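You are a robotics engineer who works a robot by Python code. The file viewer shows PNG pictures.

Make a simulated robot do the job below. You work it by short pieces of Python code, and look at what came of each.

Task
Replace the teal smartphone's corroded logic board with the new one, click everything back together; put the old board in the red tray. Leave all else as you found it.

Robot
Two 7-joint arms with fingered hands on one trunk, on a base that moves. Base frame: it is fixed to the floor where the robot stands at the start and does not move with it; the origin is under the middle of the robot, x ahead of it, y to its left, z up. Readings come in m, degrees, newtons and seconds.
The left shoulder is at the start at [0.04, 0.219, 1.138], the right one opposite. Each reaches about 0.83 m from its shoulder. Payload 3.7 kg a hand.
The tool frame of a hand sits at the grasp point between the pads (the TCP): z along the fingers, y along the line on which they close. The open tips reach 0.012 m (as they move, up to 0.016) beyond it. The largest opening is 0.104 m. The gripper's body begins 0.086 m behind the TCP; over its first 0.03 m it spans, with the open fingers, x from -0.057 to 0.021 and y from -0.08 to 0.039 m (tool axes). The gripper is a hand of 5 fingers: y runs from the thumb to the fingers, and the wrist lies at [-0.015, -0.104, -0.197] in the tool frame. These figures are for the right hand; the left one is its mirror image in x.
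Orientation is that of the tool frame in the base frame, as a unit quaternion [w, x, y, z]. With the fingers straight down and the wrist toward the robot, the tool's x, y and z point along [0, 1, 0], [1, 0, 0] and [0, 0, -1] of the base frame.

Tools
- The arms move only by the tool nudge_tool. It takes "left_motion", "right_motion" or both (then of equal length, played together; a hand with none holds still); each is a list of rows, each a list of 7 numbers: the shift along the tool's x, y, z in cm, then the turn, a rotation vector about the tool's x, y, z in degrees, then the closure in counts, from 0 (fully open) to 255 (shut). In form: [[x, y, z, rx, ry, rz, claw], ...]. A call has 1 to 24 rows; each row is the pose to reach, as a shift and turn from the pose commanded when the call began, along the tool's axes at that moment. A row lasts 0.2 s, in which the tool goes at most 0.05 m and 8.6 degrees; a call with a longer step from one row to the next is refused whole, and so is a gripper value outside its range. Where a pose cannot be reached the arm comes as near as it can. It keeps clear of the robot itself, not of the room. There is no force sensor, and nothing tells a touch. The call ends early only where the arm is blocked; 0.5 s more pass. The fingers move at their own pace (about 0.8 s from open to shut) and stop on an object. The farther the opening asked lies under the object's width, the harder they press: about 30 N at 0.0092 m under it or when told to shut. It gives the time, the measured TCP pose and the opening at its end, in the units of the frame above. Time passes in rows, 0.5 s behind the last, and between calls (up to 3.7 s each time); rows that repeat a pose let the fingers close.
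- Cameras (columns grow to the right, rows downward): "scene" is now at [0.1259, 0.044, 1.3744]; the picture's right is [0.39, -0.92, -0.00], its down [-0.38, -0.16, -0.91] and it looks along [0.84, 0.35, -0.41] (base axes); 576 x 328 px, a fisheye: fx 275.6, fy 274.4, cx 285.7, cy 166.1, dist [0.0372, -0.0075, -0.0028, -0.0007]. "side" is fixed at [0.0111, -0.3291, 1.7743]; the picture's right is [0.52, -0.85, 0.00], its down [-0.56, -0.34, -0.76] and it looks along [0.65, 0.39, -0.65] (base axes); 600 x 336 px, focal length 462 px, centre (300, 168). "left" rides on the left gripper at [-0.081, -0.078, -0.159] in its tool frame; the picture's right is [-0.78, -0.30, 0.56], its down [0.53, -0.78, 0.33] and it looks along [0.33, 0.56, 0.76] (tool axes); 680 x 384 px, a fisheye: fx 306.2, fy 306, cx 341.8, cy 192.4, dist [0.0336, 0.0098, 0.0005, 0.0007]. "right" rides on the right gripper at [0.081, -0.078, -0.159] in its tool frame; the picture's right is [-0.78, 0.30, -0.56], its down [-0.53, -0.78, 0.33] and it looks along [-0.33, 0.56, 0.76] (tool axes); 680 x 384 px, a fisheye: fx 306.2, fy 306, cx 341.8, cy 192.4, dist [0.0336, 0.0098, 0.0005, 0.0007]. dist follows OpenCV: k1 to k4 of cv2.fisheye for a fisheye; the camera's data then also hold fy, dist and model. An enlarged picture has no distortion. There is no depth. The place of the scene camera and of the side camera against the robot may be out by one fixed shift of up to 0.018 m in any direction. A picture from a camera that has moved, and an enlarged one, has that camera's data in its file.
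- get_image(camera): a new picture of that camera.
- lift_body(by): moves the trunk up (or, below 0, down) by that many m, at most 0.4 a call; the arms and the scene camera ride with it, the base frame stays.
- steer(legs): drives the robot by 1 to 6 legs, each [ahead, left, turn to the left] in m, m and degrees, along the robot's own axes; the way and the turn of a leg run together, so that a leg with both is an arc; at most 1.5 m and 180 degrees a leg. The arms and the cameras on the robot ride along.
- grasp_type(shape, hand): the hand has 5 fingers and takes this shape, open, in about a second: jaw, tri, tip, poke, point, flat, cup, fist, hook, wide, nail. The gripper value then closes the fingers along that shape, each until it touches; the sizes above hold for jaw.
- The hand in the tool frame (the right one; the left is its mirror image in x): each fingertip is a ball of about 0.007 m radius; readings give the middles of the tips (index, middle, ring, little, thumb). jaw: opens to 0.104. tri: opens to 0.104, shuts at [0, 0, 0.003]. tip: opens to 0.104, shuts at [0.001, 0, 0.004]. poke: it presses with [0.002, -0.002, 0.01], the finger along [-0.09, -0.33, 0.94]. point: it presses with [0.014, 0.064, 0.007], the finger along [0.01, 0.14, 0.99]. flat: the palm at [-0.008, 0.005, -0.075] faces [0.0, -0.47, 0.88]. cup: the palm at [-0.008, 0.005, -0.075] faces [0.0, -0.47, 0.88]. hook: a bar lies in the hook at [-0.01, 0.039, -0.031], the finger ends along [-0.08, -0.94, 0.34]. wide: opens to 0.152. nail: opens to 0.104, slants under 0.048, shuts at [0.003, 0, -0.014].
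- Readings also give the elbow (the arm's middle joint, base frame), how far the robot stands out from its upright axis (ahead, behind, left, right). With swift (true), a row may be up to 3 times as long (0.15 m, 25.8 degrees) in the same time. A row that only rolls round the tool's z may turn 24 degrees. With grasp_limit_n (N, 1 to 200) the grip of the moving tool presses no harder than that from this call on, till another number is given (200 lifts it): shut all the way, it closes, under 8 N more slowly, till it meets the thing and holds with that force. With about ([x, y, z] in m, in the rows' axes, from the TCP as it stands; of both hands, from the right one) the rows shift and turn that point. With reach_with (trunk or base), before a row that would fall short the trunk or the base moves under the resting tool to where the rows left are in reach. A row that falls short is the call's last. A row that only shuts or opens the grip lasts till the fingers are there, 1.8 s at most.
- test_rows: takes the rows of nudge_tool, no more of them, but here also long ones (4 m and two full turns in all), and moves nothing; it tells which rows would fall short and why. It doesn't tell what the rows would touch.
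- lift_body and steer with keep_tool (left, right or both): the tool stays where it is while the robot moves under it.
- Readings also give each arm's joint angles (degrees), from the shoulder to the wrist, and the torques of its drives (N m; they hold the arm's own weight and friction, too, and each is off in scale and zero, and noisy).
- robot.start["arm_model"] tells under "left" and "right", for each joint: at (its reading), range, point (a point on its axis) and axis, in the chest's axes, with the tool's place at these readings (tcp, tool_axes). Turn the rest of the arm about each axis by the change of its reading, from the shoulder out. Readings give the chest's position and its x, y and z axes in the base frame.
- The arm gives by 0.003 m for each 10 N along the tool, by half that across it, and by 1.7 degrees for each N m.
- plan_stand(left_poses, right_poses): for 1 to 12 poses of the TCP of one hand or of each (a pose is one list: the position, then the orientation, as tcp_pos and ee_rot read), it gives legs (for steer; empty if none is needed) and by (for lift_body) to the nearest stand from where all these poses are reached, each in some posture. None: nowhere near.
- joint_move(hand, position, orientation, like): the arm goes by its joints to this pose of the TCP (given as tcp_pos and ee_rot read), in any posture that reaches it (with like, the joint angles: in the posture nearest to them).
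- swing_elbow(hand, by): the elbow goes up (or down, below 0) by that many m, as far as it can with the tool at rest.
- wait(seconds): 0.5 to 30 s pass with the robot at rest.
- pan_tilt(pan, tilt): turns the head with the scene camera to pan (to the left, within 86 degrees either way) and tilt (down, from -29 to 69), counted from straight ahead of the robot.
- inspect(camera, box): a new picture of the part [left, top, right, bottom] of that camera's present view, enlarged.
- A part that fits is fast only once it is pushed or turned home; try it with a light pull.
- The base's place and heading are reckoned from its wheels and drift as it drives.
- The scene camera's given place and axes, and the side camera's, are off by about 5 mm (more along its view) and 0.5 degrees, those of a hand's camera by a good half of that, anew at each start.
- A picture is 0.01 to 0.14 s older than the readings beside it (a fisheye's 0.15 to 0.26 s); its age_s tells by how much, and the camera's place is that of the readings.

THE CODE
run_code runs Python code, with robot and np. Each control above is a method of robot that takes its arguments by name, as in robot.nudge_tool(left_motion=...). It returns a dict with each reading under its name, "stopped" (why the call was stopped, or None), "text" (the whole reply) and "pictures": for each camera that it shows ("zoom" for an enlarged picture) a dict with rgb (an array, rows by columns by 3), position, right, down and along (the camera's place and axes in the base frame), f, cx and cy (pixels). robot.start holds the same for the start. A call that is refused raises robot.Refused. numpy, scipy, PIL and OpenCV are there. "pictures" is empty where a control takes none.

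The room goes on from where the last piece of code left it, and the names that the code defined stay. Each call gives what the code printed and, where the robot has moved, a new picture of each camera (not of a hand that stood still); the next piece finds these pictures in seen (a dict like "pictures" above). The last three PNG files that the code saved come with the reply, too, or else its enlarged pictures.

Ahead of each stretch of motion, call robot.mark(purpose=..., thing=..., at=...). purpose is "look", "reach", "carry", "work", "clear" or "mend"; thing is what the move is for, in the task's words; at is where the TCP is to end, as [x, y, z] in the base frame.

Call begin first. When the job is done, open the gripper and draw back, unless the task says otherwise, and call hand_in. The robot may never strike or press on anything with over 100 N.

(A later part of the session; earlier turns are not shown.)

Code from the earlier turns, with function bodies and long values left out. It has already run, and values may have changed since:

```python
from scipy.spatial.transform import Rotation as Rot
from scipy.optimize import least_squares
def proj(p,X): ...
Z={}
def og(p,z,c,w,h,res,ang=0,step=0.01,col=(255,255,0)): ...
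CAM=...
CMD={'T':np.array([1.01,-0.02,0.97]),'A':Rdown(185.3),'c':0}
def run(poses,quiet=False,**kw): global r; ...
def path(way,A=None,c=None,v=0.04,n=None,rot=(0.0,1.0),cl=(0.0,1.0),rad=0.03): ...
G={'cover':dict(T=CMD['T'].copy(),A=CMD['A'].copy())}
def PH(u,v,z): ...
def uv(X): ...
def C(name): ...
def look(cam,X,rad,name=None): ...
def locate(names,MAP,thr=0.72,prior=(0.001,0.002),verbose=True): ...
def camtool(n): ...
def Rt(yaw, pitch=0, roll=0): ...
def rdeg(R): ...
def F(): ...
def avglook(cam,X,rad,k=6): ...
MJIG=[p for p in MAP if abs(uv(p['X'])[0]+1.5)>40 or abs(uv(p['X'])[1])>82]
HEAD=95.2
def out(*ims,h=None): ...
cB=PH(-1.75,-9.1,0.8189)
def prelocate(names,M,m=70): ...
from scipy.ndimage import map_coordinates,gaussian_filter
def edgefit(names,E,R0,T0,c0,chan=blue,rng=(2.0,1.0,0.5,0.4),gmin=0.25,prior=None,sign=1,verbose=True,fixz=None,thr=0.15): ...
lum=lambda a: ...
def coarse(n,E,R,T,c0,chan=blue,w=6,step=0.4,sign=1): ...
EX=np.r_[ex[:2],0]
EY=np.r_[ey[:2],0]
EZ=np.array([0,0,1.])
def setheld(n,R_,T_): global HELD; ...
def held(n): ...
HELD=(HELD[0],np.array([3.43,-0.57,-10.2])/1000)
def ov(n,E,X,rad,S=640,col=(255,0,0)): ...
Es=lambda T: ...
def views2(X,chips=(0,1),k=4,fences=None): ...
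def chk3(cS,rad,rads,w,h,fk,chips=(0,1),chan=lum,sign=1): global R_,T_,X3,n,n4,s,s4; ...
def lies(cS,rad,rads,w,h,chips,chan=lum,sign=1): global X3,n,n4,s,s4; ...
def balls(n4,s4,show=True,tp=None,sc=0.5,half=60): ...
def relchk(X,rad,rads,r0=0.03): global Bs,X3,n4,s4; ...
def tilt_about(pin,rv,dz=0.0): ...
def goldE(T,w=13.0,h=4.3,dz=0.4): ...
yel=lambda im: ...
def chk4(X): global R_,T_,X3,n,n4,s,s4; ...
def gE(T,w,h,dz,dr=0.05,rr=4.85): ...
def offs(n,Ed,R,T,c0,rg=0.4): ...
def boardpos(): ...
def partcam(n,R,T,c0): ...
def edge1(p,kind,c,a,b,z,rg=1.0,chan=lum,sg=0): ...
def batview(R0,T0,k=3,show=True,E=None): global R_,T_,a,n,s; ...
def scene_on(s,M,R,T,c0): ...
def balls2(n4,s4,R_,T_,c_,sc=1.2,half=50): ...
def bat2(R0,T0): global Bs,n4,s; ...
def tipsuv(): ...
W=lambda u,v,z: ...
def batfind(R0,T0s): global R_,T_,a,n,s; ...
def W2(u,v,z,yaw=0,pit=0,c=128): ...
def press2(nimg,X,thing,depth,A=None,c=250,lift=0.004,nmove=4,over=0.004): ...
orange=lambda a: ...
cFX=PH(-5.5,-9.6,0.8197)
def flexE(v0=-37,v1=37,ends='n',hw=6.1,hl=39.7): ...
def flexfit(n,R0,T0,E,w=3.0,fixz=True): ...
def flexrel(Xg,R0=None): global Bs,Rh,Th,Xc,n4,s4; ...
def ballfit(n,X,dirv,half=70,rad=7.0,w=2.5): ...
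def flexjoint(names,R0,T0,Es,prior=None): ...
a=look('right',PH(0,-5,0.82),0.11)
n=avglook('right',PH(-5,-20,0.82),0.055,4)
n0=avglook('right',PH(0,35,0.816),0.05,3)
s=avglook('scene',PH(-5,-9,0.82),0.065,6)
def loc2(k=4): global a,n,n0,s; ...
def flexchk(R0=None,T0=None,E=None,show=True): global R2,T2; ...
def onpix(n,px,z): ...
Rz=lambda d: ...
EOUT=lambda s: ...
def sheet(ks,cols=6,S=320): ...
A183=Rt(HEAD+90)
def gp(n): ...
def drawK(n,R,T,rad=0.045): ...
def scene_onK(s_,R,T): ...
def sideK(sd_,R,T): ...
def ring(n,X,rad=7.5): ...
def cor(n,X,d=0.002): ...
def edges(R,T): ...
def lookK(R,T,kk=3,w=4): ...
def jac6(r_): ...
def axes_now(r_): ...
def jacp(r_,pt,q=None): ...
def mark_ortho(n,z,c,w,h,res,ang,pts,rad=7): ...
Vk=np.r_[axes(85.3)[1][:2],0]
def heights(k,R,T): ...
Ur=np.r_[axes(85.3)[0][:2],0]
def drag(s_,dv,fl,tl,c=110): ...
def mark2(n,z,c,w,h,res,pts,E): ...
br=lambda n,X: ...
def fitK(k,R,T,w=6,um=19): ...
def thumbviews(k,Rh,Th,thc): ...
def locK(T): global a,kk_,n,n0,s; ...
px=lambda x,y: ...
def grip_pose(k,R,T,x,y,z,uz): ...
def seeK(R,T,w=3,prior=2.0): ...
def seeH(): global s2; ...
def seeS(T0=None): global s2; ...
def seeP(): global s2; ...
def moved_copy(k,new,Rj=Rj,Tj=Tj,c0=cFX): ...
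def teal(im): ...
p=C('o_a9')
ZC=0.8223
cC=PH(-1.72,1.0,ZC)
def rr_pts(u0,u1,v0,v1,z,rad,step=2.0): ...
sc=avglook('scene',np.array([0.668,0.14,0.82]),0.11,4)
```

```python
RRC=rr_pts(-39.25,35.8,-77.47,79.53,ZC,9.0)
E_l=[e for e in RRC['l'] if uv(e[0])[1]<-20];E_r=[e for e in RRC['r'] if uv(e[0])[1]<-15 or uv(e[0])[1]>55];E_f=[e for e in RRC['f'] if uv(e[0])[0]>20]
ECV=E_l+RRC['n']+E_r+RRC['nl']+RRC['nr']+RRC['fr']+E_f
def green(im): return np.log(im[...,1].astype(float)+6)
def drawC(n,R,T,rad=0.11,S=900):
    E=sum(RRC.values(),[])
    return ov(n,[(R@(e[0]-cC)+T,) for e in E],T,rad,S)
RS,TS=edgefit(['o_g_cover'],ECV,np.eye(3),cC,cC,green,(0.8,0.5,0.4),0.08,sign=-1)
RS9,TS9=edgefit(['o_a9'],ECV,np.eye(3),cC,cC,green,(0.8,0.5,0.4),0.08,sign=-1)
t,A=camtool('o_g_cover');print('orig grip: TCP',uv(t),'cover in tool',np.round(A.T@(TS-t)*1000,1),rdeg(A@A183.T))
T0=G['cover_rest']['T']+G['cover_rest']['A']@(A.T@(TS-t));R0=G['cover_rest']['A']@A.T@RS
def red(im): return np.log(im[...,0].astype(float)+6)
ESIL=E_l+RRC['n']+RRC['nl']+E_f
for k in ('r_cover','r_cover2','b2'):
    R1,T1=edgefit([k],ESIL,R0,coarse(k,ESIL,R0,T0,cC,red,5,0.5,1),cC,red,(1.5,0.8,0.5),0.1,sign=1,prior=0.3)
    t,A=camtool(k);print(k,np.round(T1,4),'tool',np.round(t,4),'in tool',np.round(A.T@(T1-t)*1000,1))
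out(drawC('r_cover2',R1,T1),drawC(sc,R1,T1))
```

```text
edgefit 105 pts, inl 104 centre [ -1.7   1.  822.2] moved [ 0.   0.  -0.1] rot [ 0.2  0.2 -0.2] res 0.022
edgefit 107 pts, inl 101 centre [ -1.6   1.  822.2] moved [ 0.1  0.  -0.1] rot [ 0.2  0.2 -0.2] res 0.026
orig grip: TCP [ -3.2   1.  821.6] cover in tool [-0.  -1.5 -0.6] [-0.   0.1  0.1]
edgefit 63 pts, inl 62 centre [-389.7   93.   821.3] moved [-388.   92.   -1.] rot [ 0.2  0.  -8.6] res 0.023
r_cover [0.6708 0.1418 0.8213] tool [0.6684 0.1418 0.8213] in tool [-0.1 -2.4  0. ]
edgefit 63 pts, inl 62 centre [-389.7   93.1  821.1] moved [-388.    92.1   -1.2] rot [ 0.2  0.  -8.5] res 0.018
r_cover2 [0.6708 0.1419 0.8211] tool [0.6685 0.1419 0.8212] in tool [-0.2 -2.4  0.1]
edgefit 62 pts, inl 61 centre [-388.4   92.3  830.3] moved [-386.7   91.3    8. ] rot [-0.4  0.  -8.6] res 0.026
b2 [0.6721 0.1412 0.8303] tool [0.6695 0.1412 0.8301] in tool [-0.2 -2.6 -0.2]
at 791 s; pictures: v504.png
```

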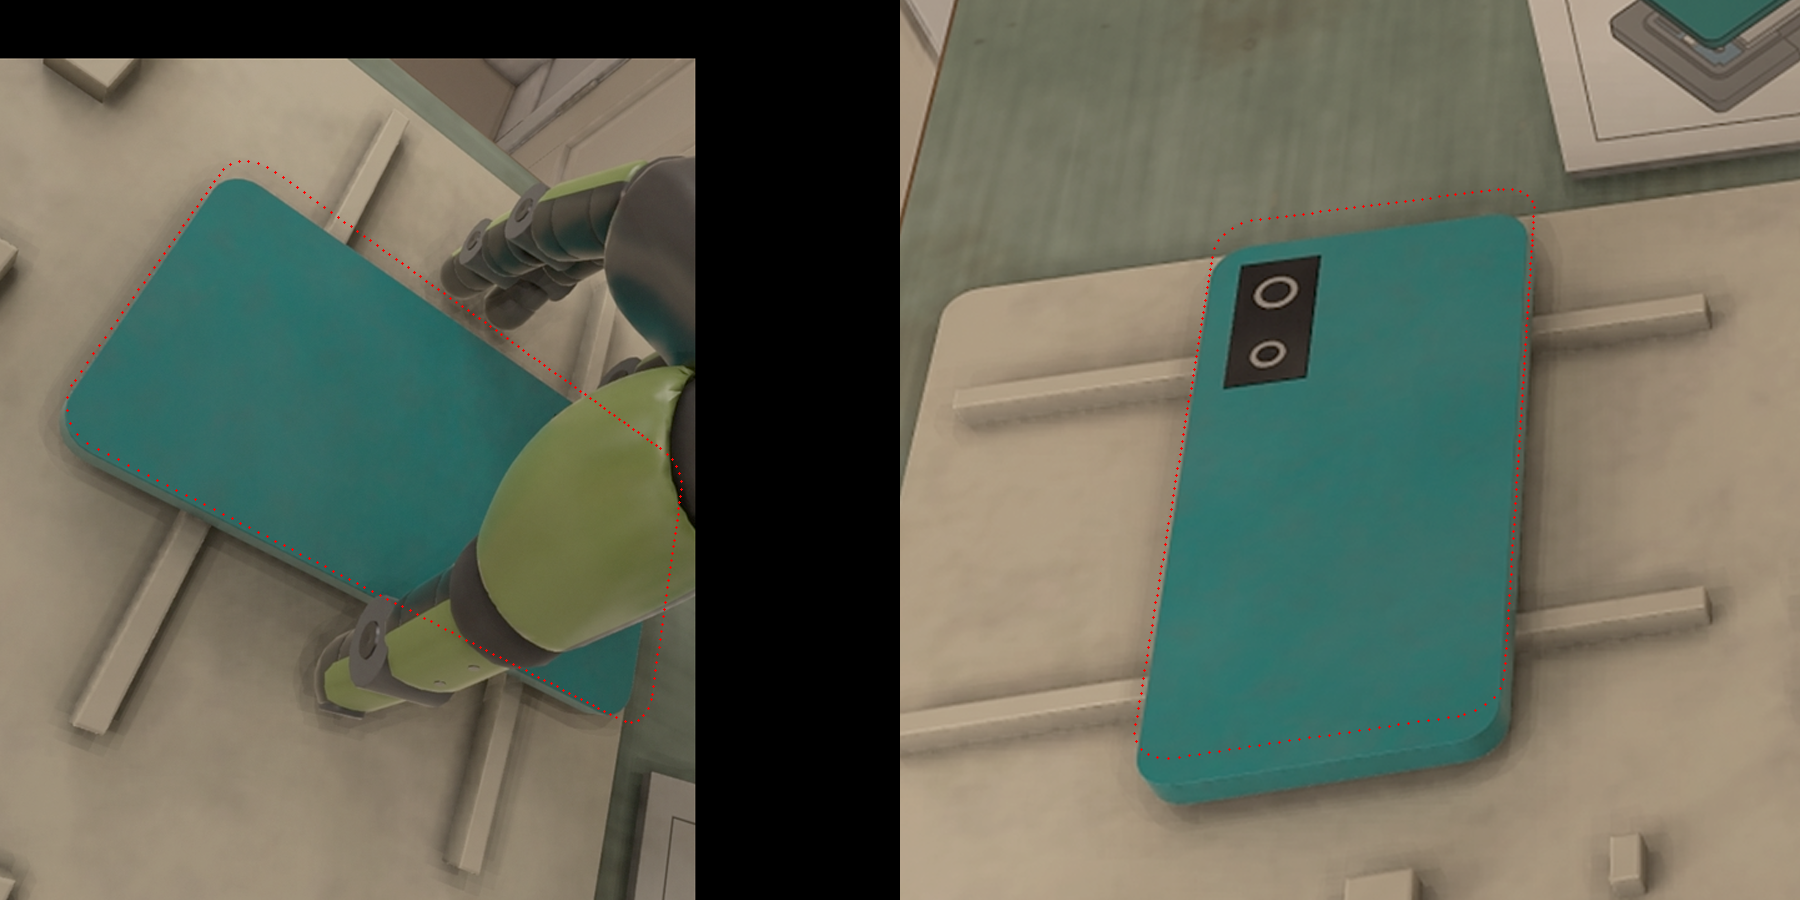

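```python
RC0,TC0=edgefit(['r_cover2'],ESIL,R0,coarse('r_cover2',ESIL,R0,T0,cC,red,5,0.5,1),cC,red,(1.5,0.8,0.5),0.1,sign=1,prior=0.3)
P=np.array([0.6692,0.1413,0.8212]);A_=Rt(174.9)
robot.mark(purpose='reach',thing='back cover',at=[float(x) for x in P])
ps=path([CMD['T']+[-0.05,0.0,0.025],P+[0.03,0,0.06],P+[0,0,0.035],P],A_,32,n=20,rot=(0.1,0.7),rad=0.05)
print(np.round([p_[0] for p_ in ps],3)[[3,6,9,12,14,15,16,17,18,19]])
run(ps);F()
def seeC(R0,T0):
    global kc
    kc=avglook('right',T0,0.115,2)
    R,T=edgefit([kc],ESIL,R0,coarse(kc,ESIL,R0,T0,cC,red,5,0.5,1),cC,red,(1.5,0.8,0.5),0.1,sign=1,prior=0.3)
    t,A=camtool(kc);print('cover',np.round(T,4),'in tool',np.round(A.T@(T-t)*1000,1),'rel rot',rdeg(R@A183@A.T));return R,T
RC1,TC1=seeC(RC0,TC0)
out(drawC(kc,RC1,TC1),ov(look('scene',TC1,0.1),[],TC1,0.1,900))
```

```text
edgefit 63 pts, inl 62 centre [-389.7   93.1  821.1] moved [-388.    92.1   -1.2] rot [ 0.2  0.  -8.5] res 0.018
[[1.025 0.122 0.879]
 [0.947 0.126 0.884]
 [0.851 0.132 0.883]
 [0.754 0.138 0.882]
 [0.699 0.141 0.876]
 [0.68  0.141 0.864]
 [0.67  0.141 0.848]
 [0.669 0.141 0.834]
 [0.669 0.141 0.824]
 [0.669 0.141 0.821]]
t 796.4 stop None tcp [0.669  0.1407 0.8226] err mm [-0.2 -0.6  1.4] deg [-0.31  0.34 -0.01] w 0.0899 
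  tips [0.0099, 0.0519, 0.0045] [-0.009, 0.0533, 0.0041] [0.0005, -0.0525, 0.0025] 
  q [75.7, 7.7, -86.3, 52.0, 102.7, -53.0, -43.4] tau [15.14, -0.14, 5.78, 1.94, 0.24, 0.58, -0.01] chest [0.7893, -0.4223, 1.1381]
  F [-1.6  2.1  0.7]
edgefit 62 pts, inl 60 centre [-389.6   91.6  820.7] moved [-387.9   90.6   -1.6] rot [ 0.2  0.  -8.5] res 0.041
cover [0.671  0.1404 0.8207] in tool [ 0.1 -3.6  1.6] rel rot [ 0.5 -0.2 -0.2]
at 796 s; pictures: scene, right, side, v505.png
```

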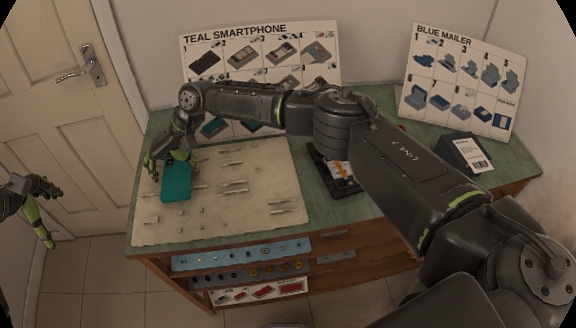

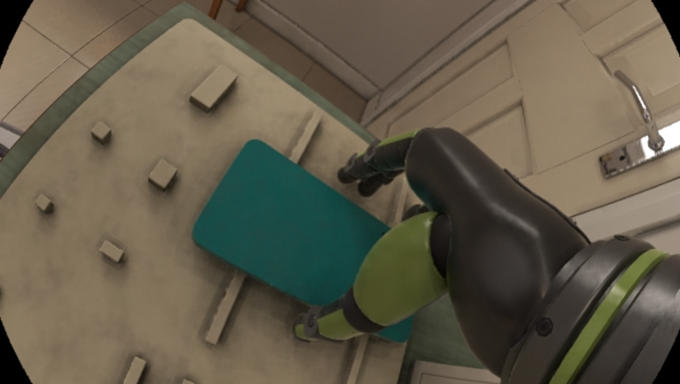

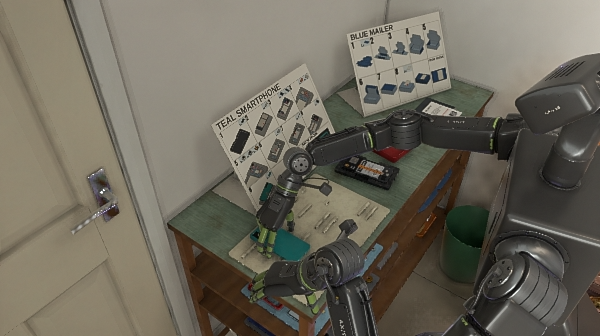

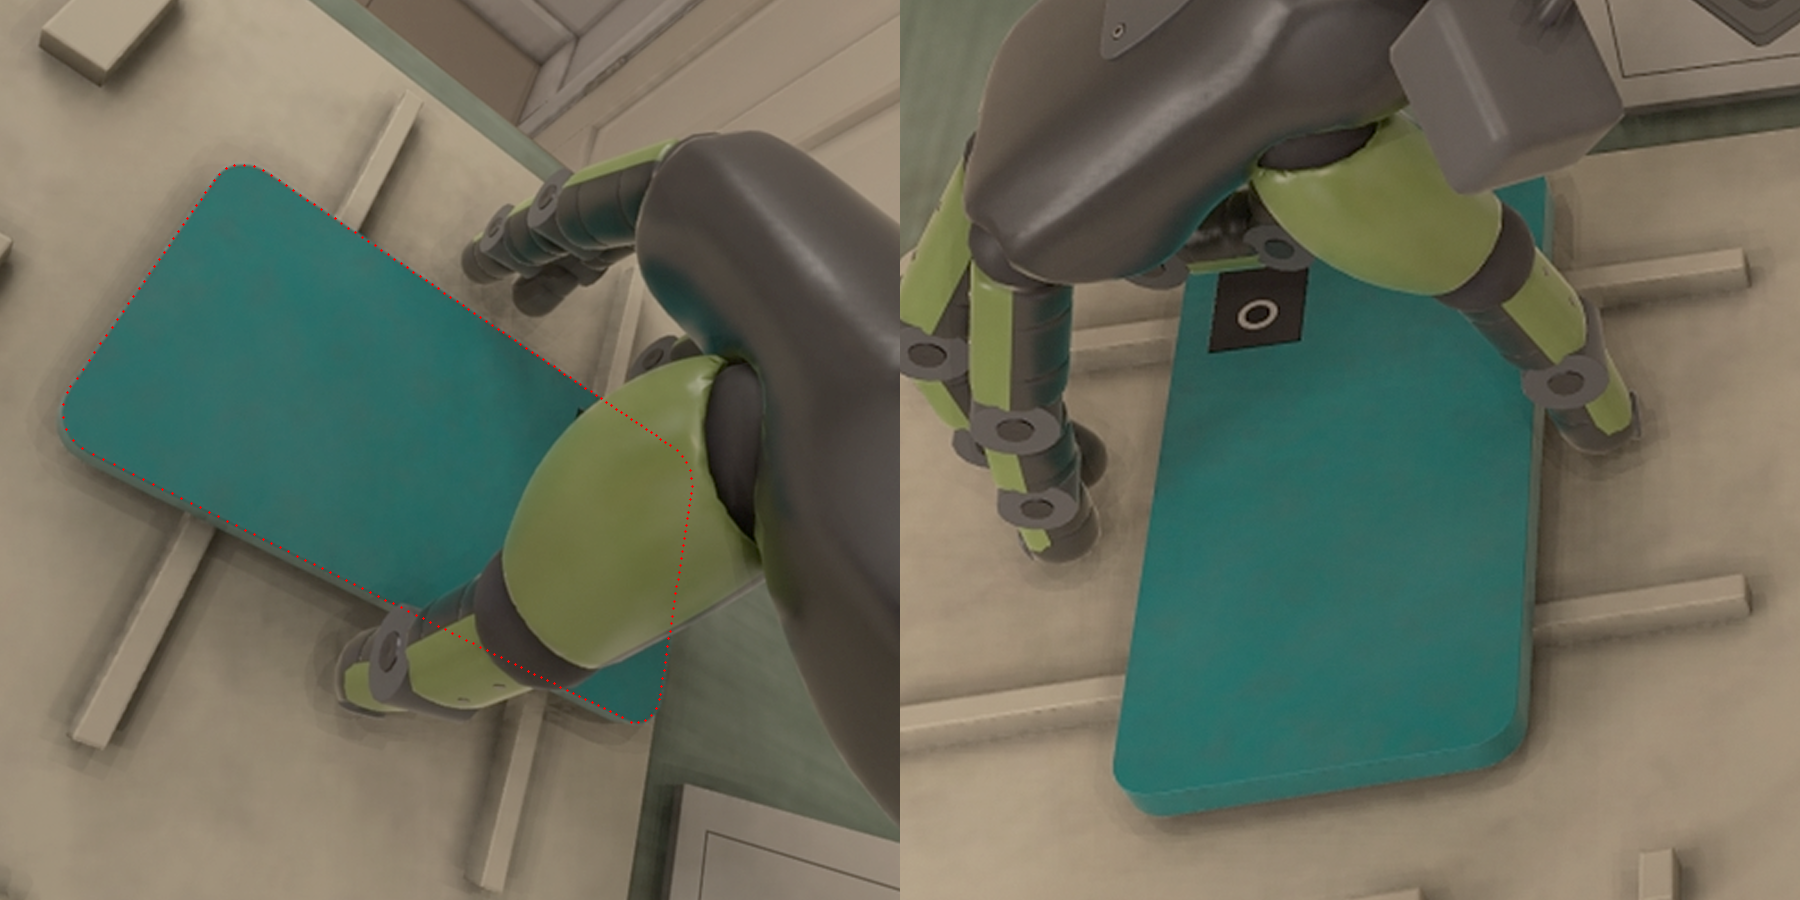

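```python
P=CMD['T']+np.array([0.0012,0,-0.0022])
robot.mark(purpose='reach',thing='back cover',at=[float(x) for x in P])
A_=CMD['A']
run([(P,A_,45),(P,A_,70),(P,A_,255)],grasp_limit_n=15);F()
RC1,TC1=seeC(RC1,TC1)
out(drawC(kc,RC1,TC1),ov(look('scene',TC1,0.08),[],TC1,0.08,900))
```

```text
t 798.3 stop None tcp [0.6689 0.1407 0.8203] err mm [-1.5 -0.6  1.3] deg [-0.32  0.18 -0.01] w 0.0701 
  tips [0.0093, 0.0417, 0.0036] [-0.0087, 0.0431, 0.0041] [-0.0001, -0.0421, 0.0031] 
  q [75.5, 7.7, -86.2, 51.8, 102.7, -53.1, -43.7] tau [15.27, -0.46, 5.78, 1.97, 0.28, 0.56, 0.03] chest [0.7893, -0.4223, 1.1381]
  F [-1.6  1.8  0.9]
edgefit 62 pts, inl 60 centre [-391.4   91.7  820.6] moved [-389.7   90.7   -1.7] rot [ 0.5  0.  -8.6] res 0.042
cover [0.6692 0.1403 0.8206] in tool [ 0.4  0.1 -0.5] rel rot [ 0.8 -0.2 -0.3]
at 798 s; pictures: scene, right, side, v506.png
```

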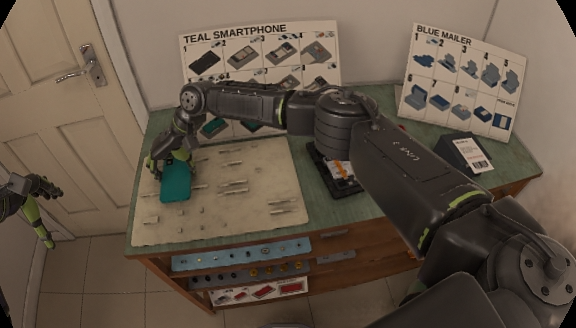

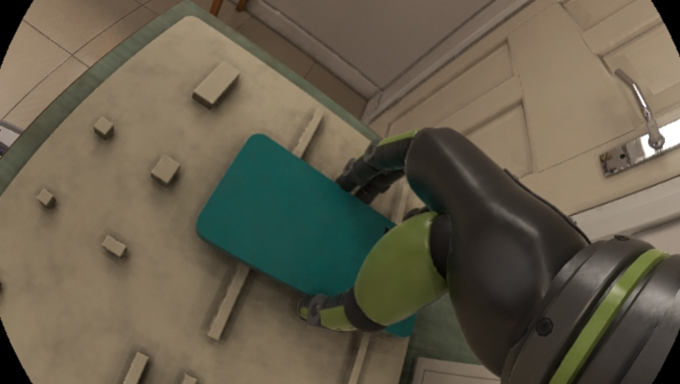

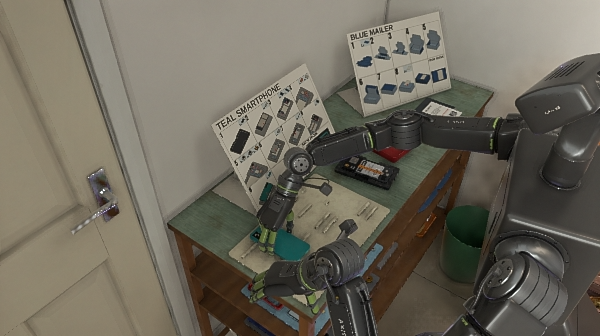

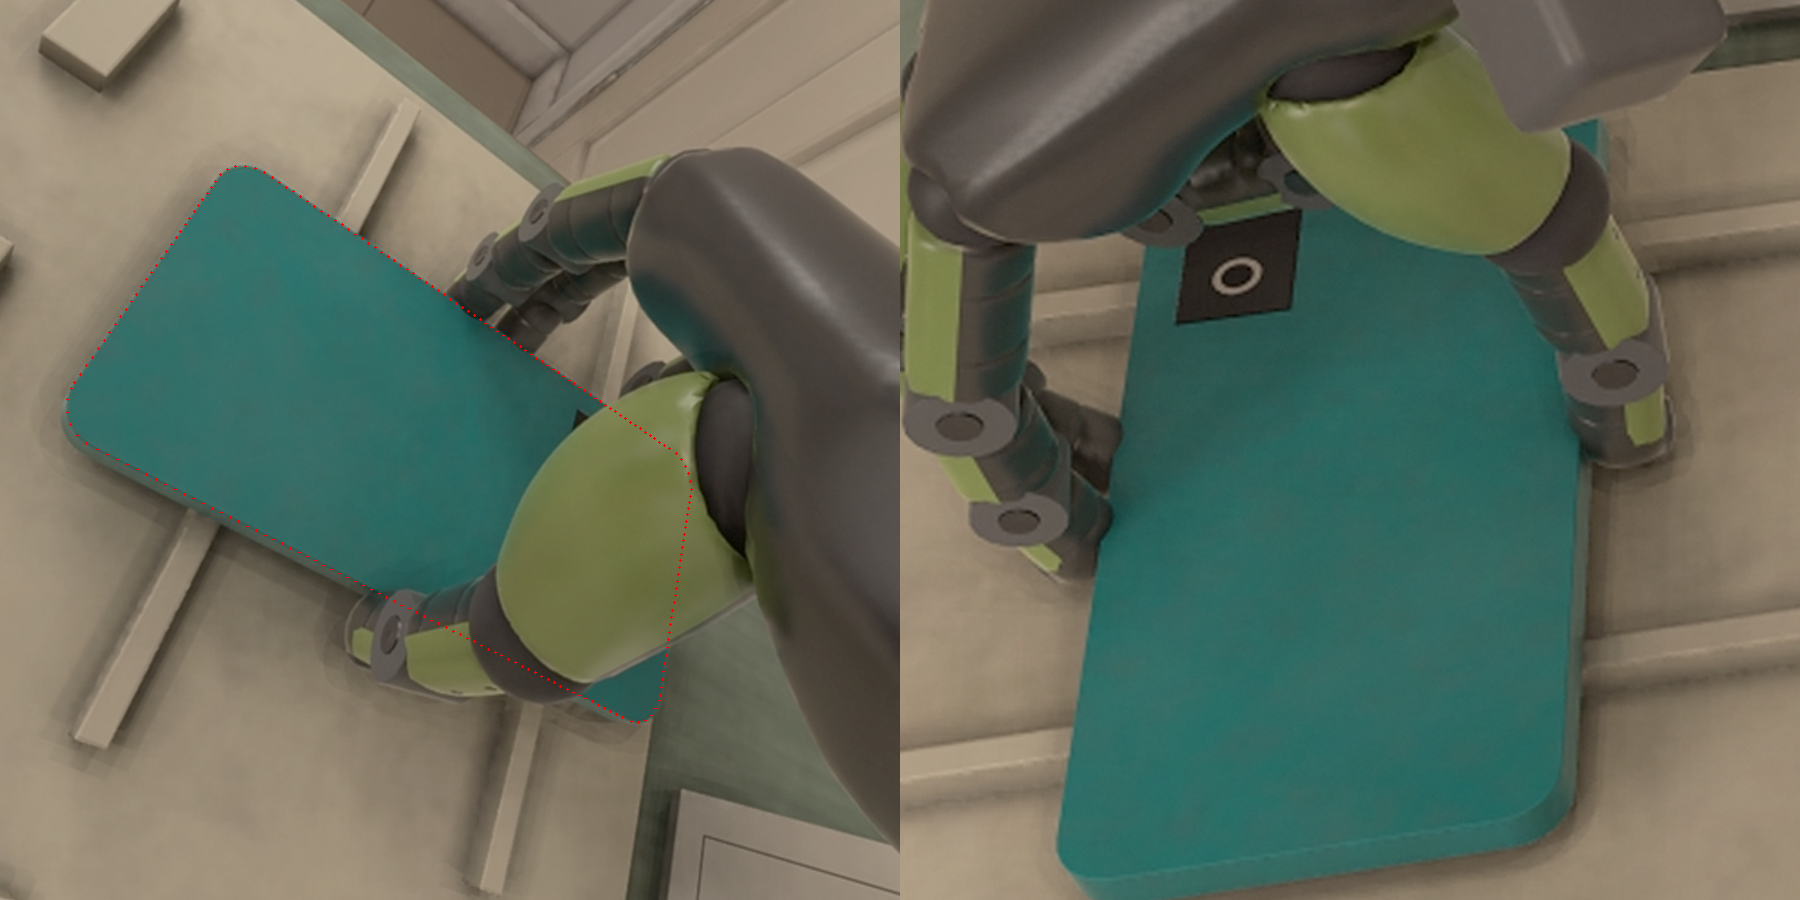

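```python
setheld(kc,RC1,TC1);HC=HELD
tl,Al=camtool('z4197');offc=np.array([1.0669,0.1222,0.860])-tl;print('cmd-located',np.round(offc*1000,1))
t,A=camtool(kc)
yaw_=Rot.from_matrix(RS@RC1.T).as_rotvec()[2]
A2=Rz(np.degrees(yaw_))@CMD['A']
P=TS+EZ*0.020-(A2@HC[1])+offc*[1,1,0];print(np.round(P,4),np.degrees(yaw_))
robot.mark(purpose='carry',thing='back cover',at=[float(x) for x in P])
P0=CMD['T'].copy()
ps=path([P0+[0,0,0.05],P+[-0.03,0.005,0.03],P],A2,255,n=24,rot=(0.2,0.8),rad=0.04)
print(np.round([p_[0] for p_ in ps],3)[[0,1,2,3,4,5,6,12,18,19,20,21,22,23]])
run(ps);F()
def locC():
    global a,n,n0,kc,s
    a=look('right',PH(0,0,0.82),0.12);n=avglook('right',PH(0,-50,0.82),0.07,3);n0=avglook('right',PH(10,20,0.82),0.075,3);s=avglook('scene',PH(-3,0,0.82),0.105,6)
    prelocate([a,n],MJIG);locate([a,n,n0],MJIG,0.62,prior=(0.003,0.003))
locC()
out(ov(a,[],PH(0,0,0.82),0.12,900),ov(s,[],PH(0,0,0.82),0.11,900))
```

```text
cmd-located [ 2.9 -1.3  0.7]
[1.0665 0.0712 0.8417] 8.43222331739286
[[0.67  0.141 0.821]
 [0.67  0.141 0.828]
 [0.67  0.141 0.838]
 [0.672 0.141 0.852]
 [0.683 0.139 0.864]
 [0.702 0.136 0.869]
 [0.724 0.132 0.869]
 [0.882 0.104 0.871]
 [1.026 0.078 0.869]
 [1.042 0.075 0.864]
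 [1.053 0.073 0.855]
 [1.06  0.072 0.848]
 [1.065 0.071 0.843]
 [1.067 0.071 0.842]]
t 804.2 stop None tcp [1.0658 0.0711 0.8423] err mm [-0.7 -0.1  0.6] deg [-0.09  0.24 -0.42] w 0.0701 
  tips [0.0093, 0.0417, 0.0036] [-0.0094, 0.0427, 0.0042] [0.0, -0.0433, 0.0024] 
  q [71.0, 65.0, -81.0, 81.4, 120.4, -70.4, -79.6] tau [9.66, 4.24, 7.1, 1.16, 0.55, 0.13, -0.06] chest [0.7919, -0.4242, 1.137]
  F [-0.5  0.5 -0. ]
locate right 12 patches; offset [ 1.46 -0.71  0.66  1.12  0.02 -2.7 ] median res 0.68
at 804 s; pictures: scene, right, side, v507.png
```

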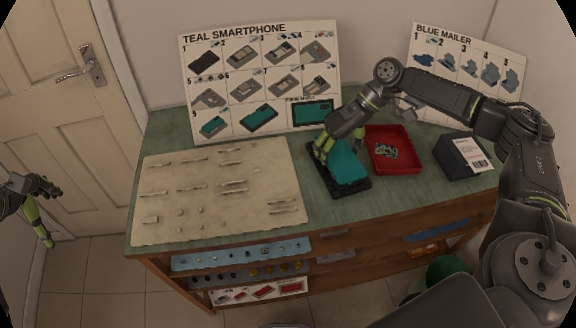

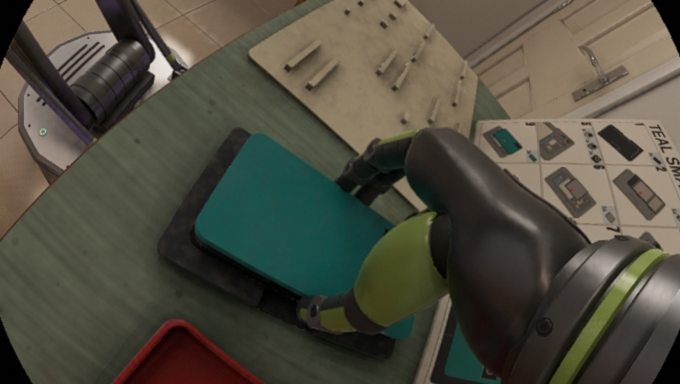

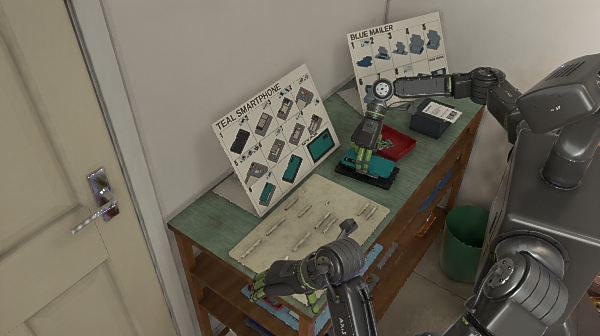

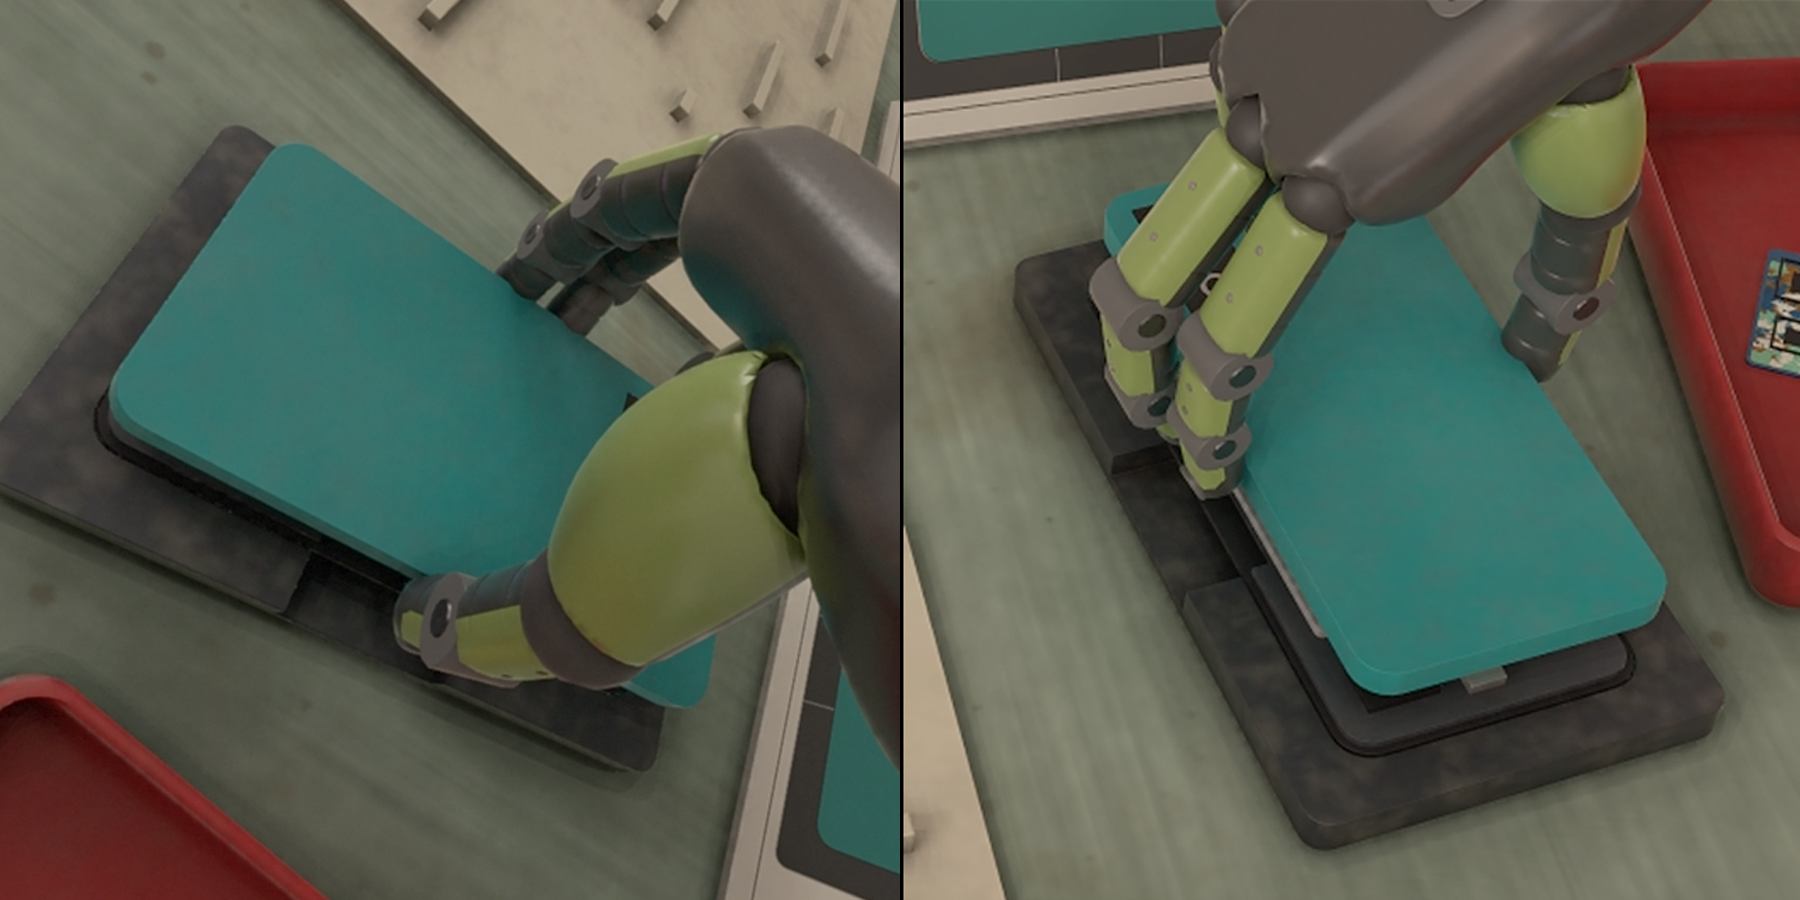

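```python
E_r2=[e for e in RRC['r'] if -66<uv(e[0])[1]<-12 or 25<uv(e[0])[1]<55]
ESC=[e for e in RRC['l'] if uv(e[0])[1]<-25]+RRC['n']+E_r2+RRC['nl']+RRC['nr']
def fitC(R0=None,T0=None):
    if R0 is None: R0,T0=held(a)
    R,T=edgefit([a],ECV,R0,coarse(a,ECV,R0,T0,cC,green,3,0.4,-1),cC,green,(1.2,0.8,0.5,0.4),0.06,sign=-1)
    t,A=camtool(a);print(' mono off seat',np.round(uv(T)-uv(TS),2),rdeg(R@RS.T),'in tool',np.round(A.T@(T-t)*1000,1),'tcp',uv(t),'cmd-located',np.round((CMD['T']-t)*1000,1))
    scene_on(s,MJIG,np.eye(3),cB,cB)
    R2,T2=edgefit([s],ESC,R,T,cC,green,(1.2,0.8,0.5,0.4),0.025,sign=-1,prior=0.05,fixz=T[2])
    print(' scene off seat',np.round(uv(T2)-uv(TS2),2),rdeg(R2@RS2.T))
    return R,T
RS2,TS2=edgefit(['o_g_cover_s'],ESC,RS,TS,cC,green,(1.2,0.8,0.5,0.4),0.025,sign=-1,prior=0.05,fixz=TS[2])
edgefit(['o_a6'],ESC,RS,TS,cC,green,(1.2,0.8,0.5,0.4),0.025,sign=-1,prior=0.05,fixz=TS[2])
RC1,TC1=fitC()
out(drawC(a,RC1,TC1),drawC(s,RC1,TC1))
```

```text
edgefit 99 pts, inl 97 centre [ -1.8   1.1 822.2] moved [-0.1  0.1 -0.1] rot [ 0.1 -0.3 -0. ] res 0.046
edgefit 104 pts, inl 103 centre [ -1.3   1.  822.2] moved [ 0.4  0.  -0.1] rot [ 0.1 -0.3 -0. ] res 0.043
edgefit 68 pts, inl 62 centre [ -0.9   0.4 837.3] moved [ 0.8 -0.6 15. ] rot [-0.8  8.1 -0.7] res 0.035
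 mono off seat [ 0.8 -0.6 15.1] [-1.   8.  -0.4] in tool [ 0.8 -0.4  4.9] tcp [ -1.2   1.2 842.2] cmd-located [ 2.6 -1.1 -0.5]
scene on 19 [-0.02 -0.03  0.  ] [0.45 0.39 0.  ]
edgefit 36 pts, inl 35 centre [ -5.4  -0.7 837.3] moved [-3.7 -1.7 15. ] rot [-1.2  8.1  4.6] res 0.053
 scene off seat [-3.6 -1.8 15.1] [-1.3  8.4  4.6]
at 804 s; pictures: v508.png
```

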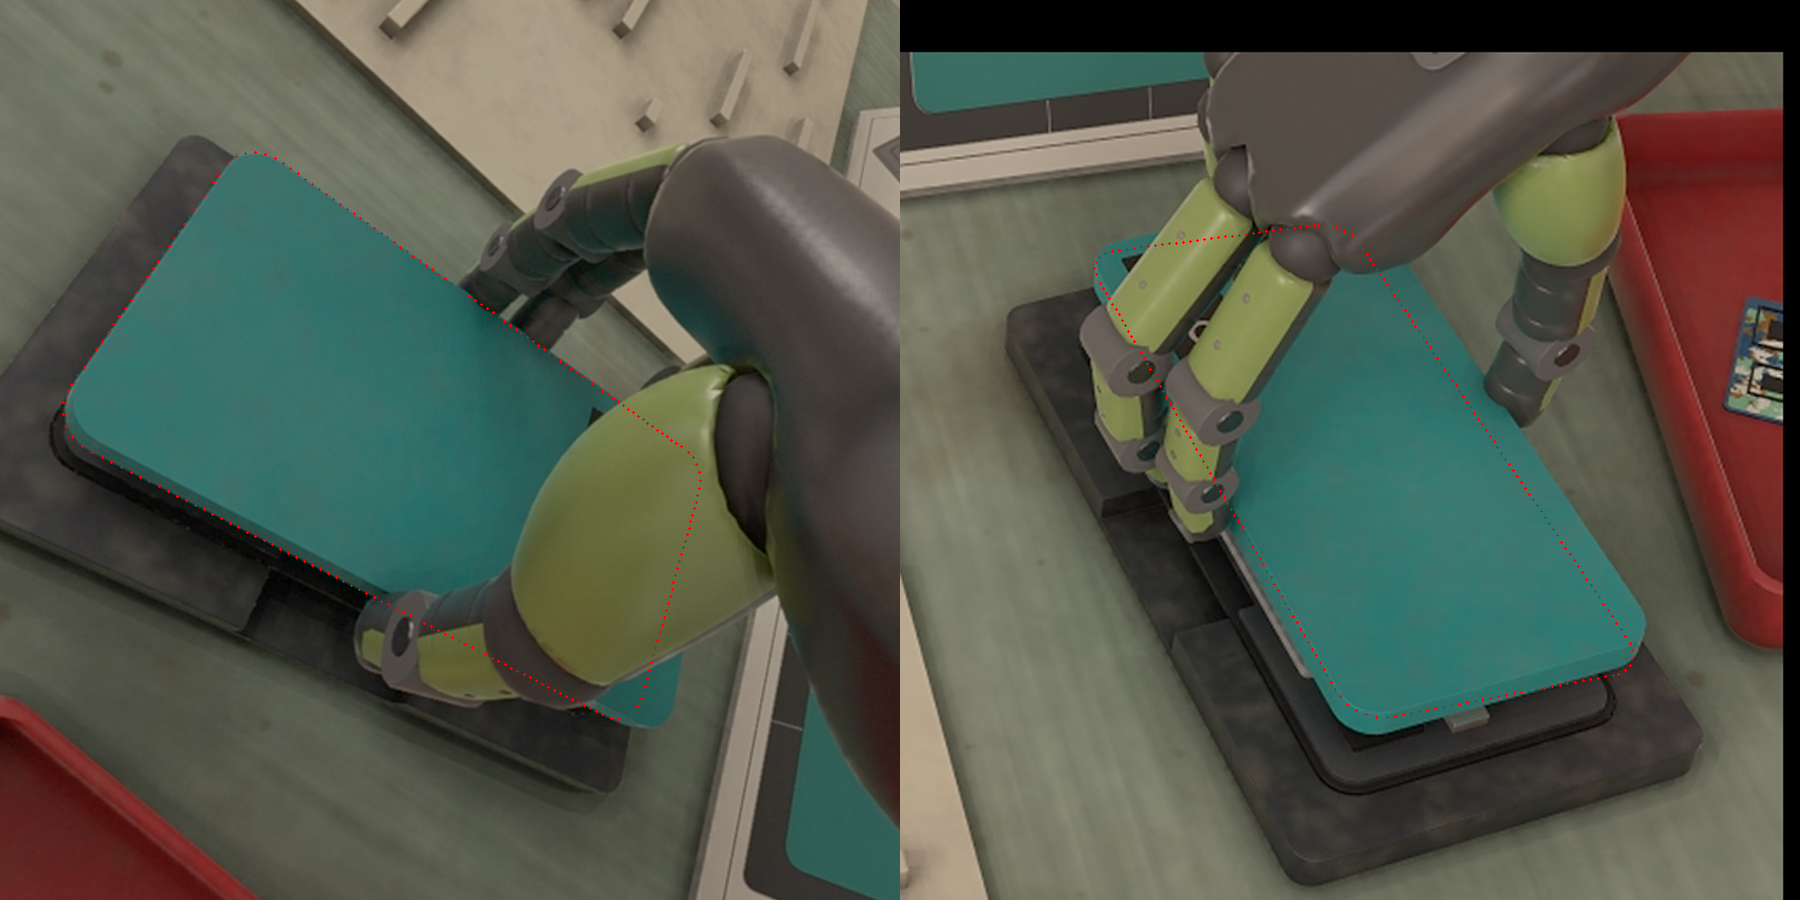

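```python
def tg(im):
    f=im.astype(float)+6
    return np.log(f[...,1])-0.7*np.log(f[...,0])
# skirt depth from the seated pictures
for k in ('o_g_cover','o_a9'):
    print(k,[edge1(C(k),'u',35.8,-66,-30,z,1.0,green,-1) for z in (0.8145,0.815,0.8155)])
for k in ('o_g_cover_s','o_a6'):
    print(k,[edge1(C(k),'v',-77.47,-25,25,z,1.0,green,1) for z in (0.8145,0.815,0.8155)])
R0,T0=held(a);print(uv(T0),rdeg(R0))
out(drawC(a,R0,T0),drawC(s,R0,T0))
```

```text
o_g_cover [(35.66, -0.33), (35.79, -0.33), (35.91, -0.34)]
o_a9 [(35.68, -0.32), (35.79, -0.33), (35.9, -0.33)]
o_g_cover_s [(-77.19, 0.28), (-77.5, 0.28), (-77.78, 0.28)]
o_a6 [(-77.3, 0.32), (-77.59, 0.32), (-77.87, 0.32)]
[ -1.4   0.8 842.7] [ 0.9 -0.  -0.5]
at 804 s; pictures: v509.png
```

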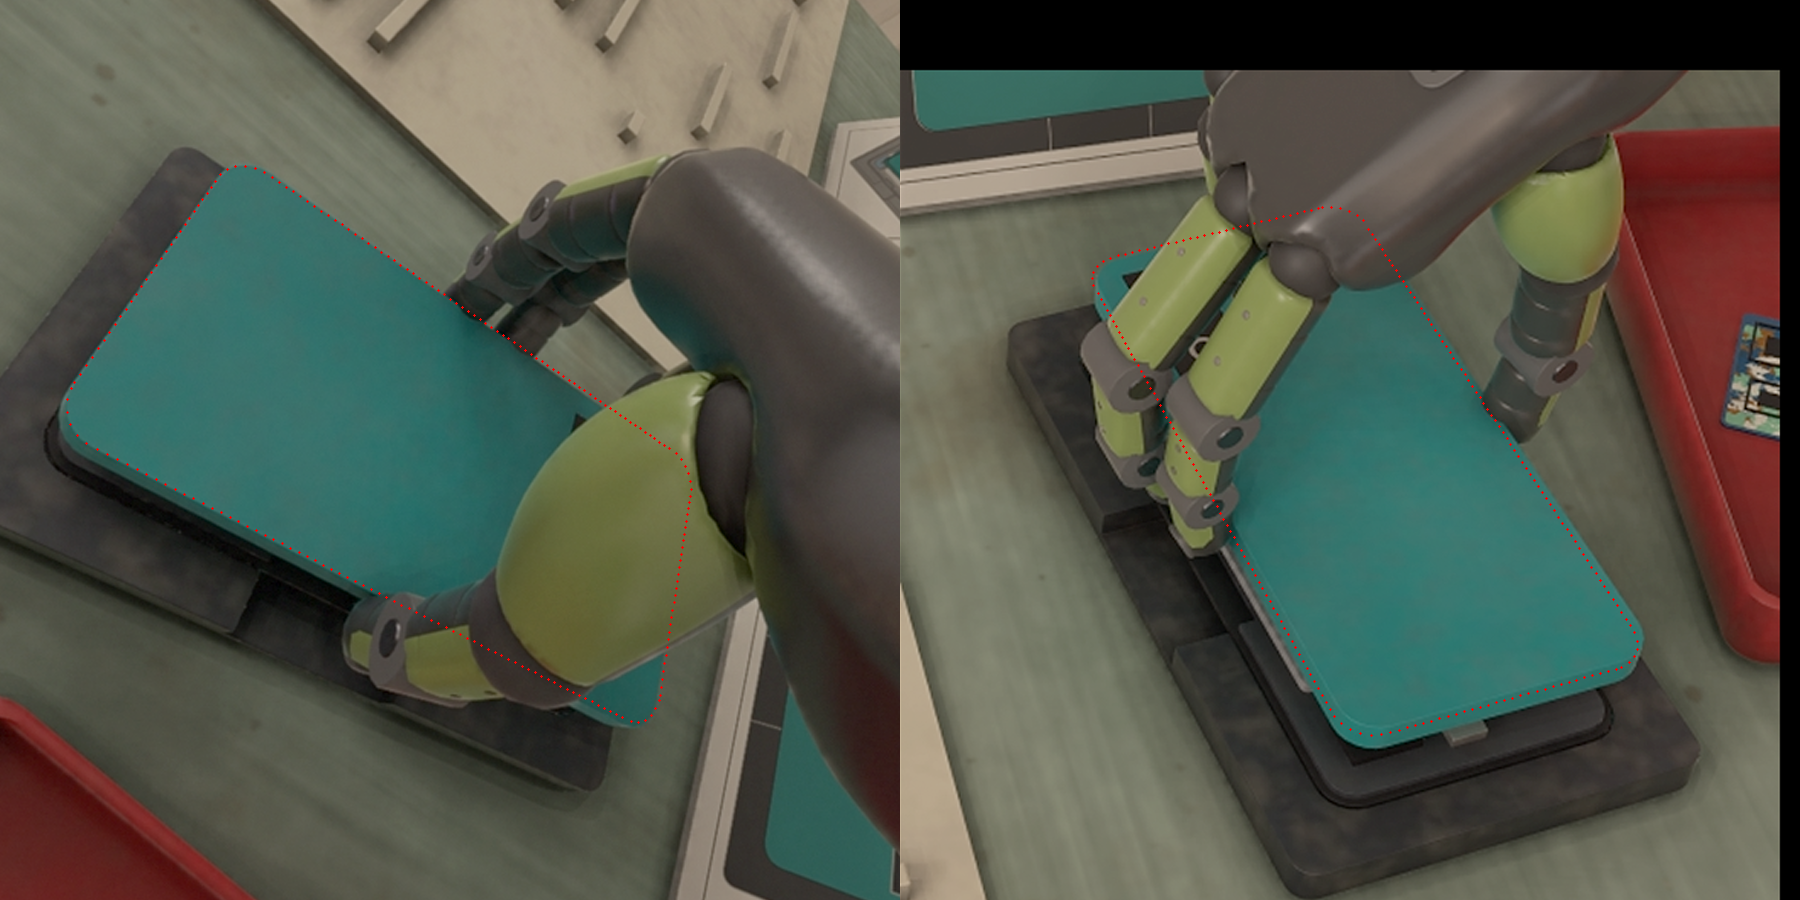

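```python
RRB=rr_pts(-39.25,35.8,-77.47,79.53,0.815,9.0)
sel=lambda E,f:[e for e in E if f(*uv(e[0])[:2])]
EH=sel(RRC['l'],lambda u,v:v<-22)+RRC['nl']+RRC['n']+sel(RRB['r'],lambda u,v:v<-15 or v>58)+RRB['nr'][2:]+RRC['fr'][3:]+sel(RRC['f'],lambda u,v:u>20)
ES=sel(RRB['l'],lambda u,v:v<-25)+RRB['nl']+RRB['n']+RRB['nr'][:3]+sel(RRC['r'],lambda u,v:v<-12 or 25<v<50)+RRC['fl'][:4]
def tg(im):
    f=im.astype(float)+6
    return np.log(f[...,1])-0.5*np.log(f[...,0])
def edgefit2(sets,R0,T0,c0,chan,rng=(1.5,0.8,0.5,0.4),gmin=0.03,tiltprior=None):
    """like edgefit, with an edge set of its own for each picture"""
    R,T=R0.copy(),np.array(T0,float)
    cs={n:C(n) for n,E in sets};G_={n:gaussian_filter(chan(Z[n]['rgb']),1.0) for n,E in sets}
    for rg in rng:
        obs=[]
        for n,E in sets:
            X=np.array([e[0] for e in E]);N=np.array([e[1] for e in E]);p=cs[n];Y=(X-c0)@R.T+T;Nn=N@R.T;s_=np.arange(-rg-0.2,rg+0.201,0.04)
            q=proj(p,Y[:,None]+Nn[:,None]*s_[None,:,None]/1000);H,W=G_[n].shape
            ok=(q[...,0].min(1)>2)&(q[...,0].max(1)<W-3)&(q[...,1].min(1)>2)&(q[...,1].max(1)<H-3)
            v=map_coordinates(G_[n],[q[...,1],q[...,0]],order=1,mode='nearest');g=-(v[:,10:]-v[:,:-10]);sm=s_[5:-5];o=[]
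            for i in np.where(ok)[0]:
                j=np.argmax(g[i])
                if g[i,j]<gmin or j in(0,len(sm)-1): continue
                w=np.clip(g[i]-0.6*g[i,j],0,None)*(abs(sm-sm[j])<0.4);d=(w*sm).sum()/w.sum()
                qq=proj(p,Y[i]+Nn[i]*d/1000);tq=proj(p,Y[i]+Nn[i]*d/1000+R@np.cross([0,0,1],N[i])*1e-3)-qq;nq=np.array([tq[1],-tq[0]])/np.linalg.norm(tq)
                o.append(np.r_[X[i],qq,nq,p['f']/np.linalg.norm(Y[i]-p['position'])/1000])
            if o: obs.append((n,np.array(o)))
        def f(x):
            Rn=Rot.from_rotvec(x[3:]/50).as_matrix()@R
            e=[((proj(cs[n],(o[:,:3]-c0)@Rn.T+T+x[:3]/1000)-o[:,3:5])*o[:,5:7]).sum(1)/o[:,7] for n,o in obs]
            if tiltprior: e.append(Rot.from_matrix(Rn@R0.T).as_rotvec()[:2]/np.radians(tiltprior)*0.1)
            return np.concatenate(e)
        s2_=least_squares(f,np.zeros(6),loss='cauchy',f_scale=max(rg/3,0.15));R=Rot.from_rotvec(s2_.x[3:]/50).as_matrix()@R;T=T+s2_.x[:3]/1000
    print('fit2',[len(o) for n,o in obs],'centre',np.round((T-c0)@np.stack([EX,EY,EZ],1)*1000,2),'rot',rdeg(R),'res',round(float(np.median(abs(s2_.fun))),3));return R,T
print('reference')
RSm,TSm=edgefit2([('o_g_cover',EH)],np.eye(3),cC,cC,tg)
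RSs,TSs=edgefit2([('o_g_cover',EH),('o_g_cover_s',ES)],np.eye(3),cC,cC,tg)
edgefit2([('o_a9',EH),('o_a6',ES)],np.eye(3),cC,cC,tg)
print('now')
Rm,Tm=edgefit2([(a,EH)],*held(a),cC,tg,(0.8,0.5,0.4))
Rq,Tq=edgefit2([(s,ES)],Rm,coarse(s,ES,Rm,Tm,cC,tg,4,0.4,-1),cC,tg,(1.0,0.6,0.4),tiltprior=0.1)
R2,T2=edgefit2([(a,EH),(s,ES)],Rm,Tm+EZ*0.001,cC,tg,(2,1.2,0.8,0.5))
out(drawC(a,R2,T2),drawC(s,R2,T2))
```

```text
reference
fit2 [102] centre [ 0.17 -0.1  -0.02] rot [ 0.4  0.5 -0.3] res 0.039
fit2 [102, 99] centre [ 0.07 -0.08 -0.03] rot [ 0.1 -0.2 -0.2] res 0.075
fit2 [102, 104] centre [ 0.24 -0.18  0.25] rot [ 0.  -0.3 -0.2] res 0.071
now
fit2 [101] centre [ 1.5  -0.54 20.84] rot [-0.   0.2 -0.8] res 0.037
fit2 [104] centre [ 1.54  0.08 20.71] rot [-0.1 -0.2 -0.6] res 0.046
fit2 [102, 103] centre [ 1.48 -0.38 20.88] rot [-0.4 -0.1 -0.7] res 0.092
at 804 s; pictures: v510.png
```

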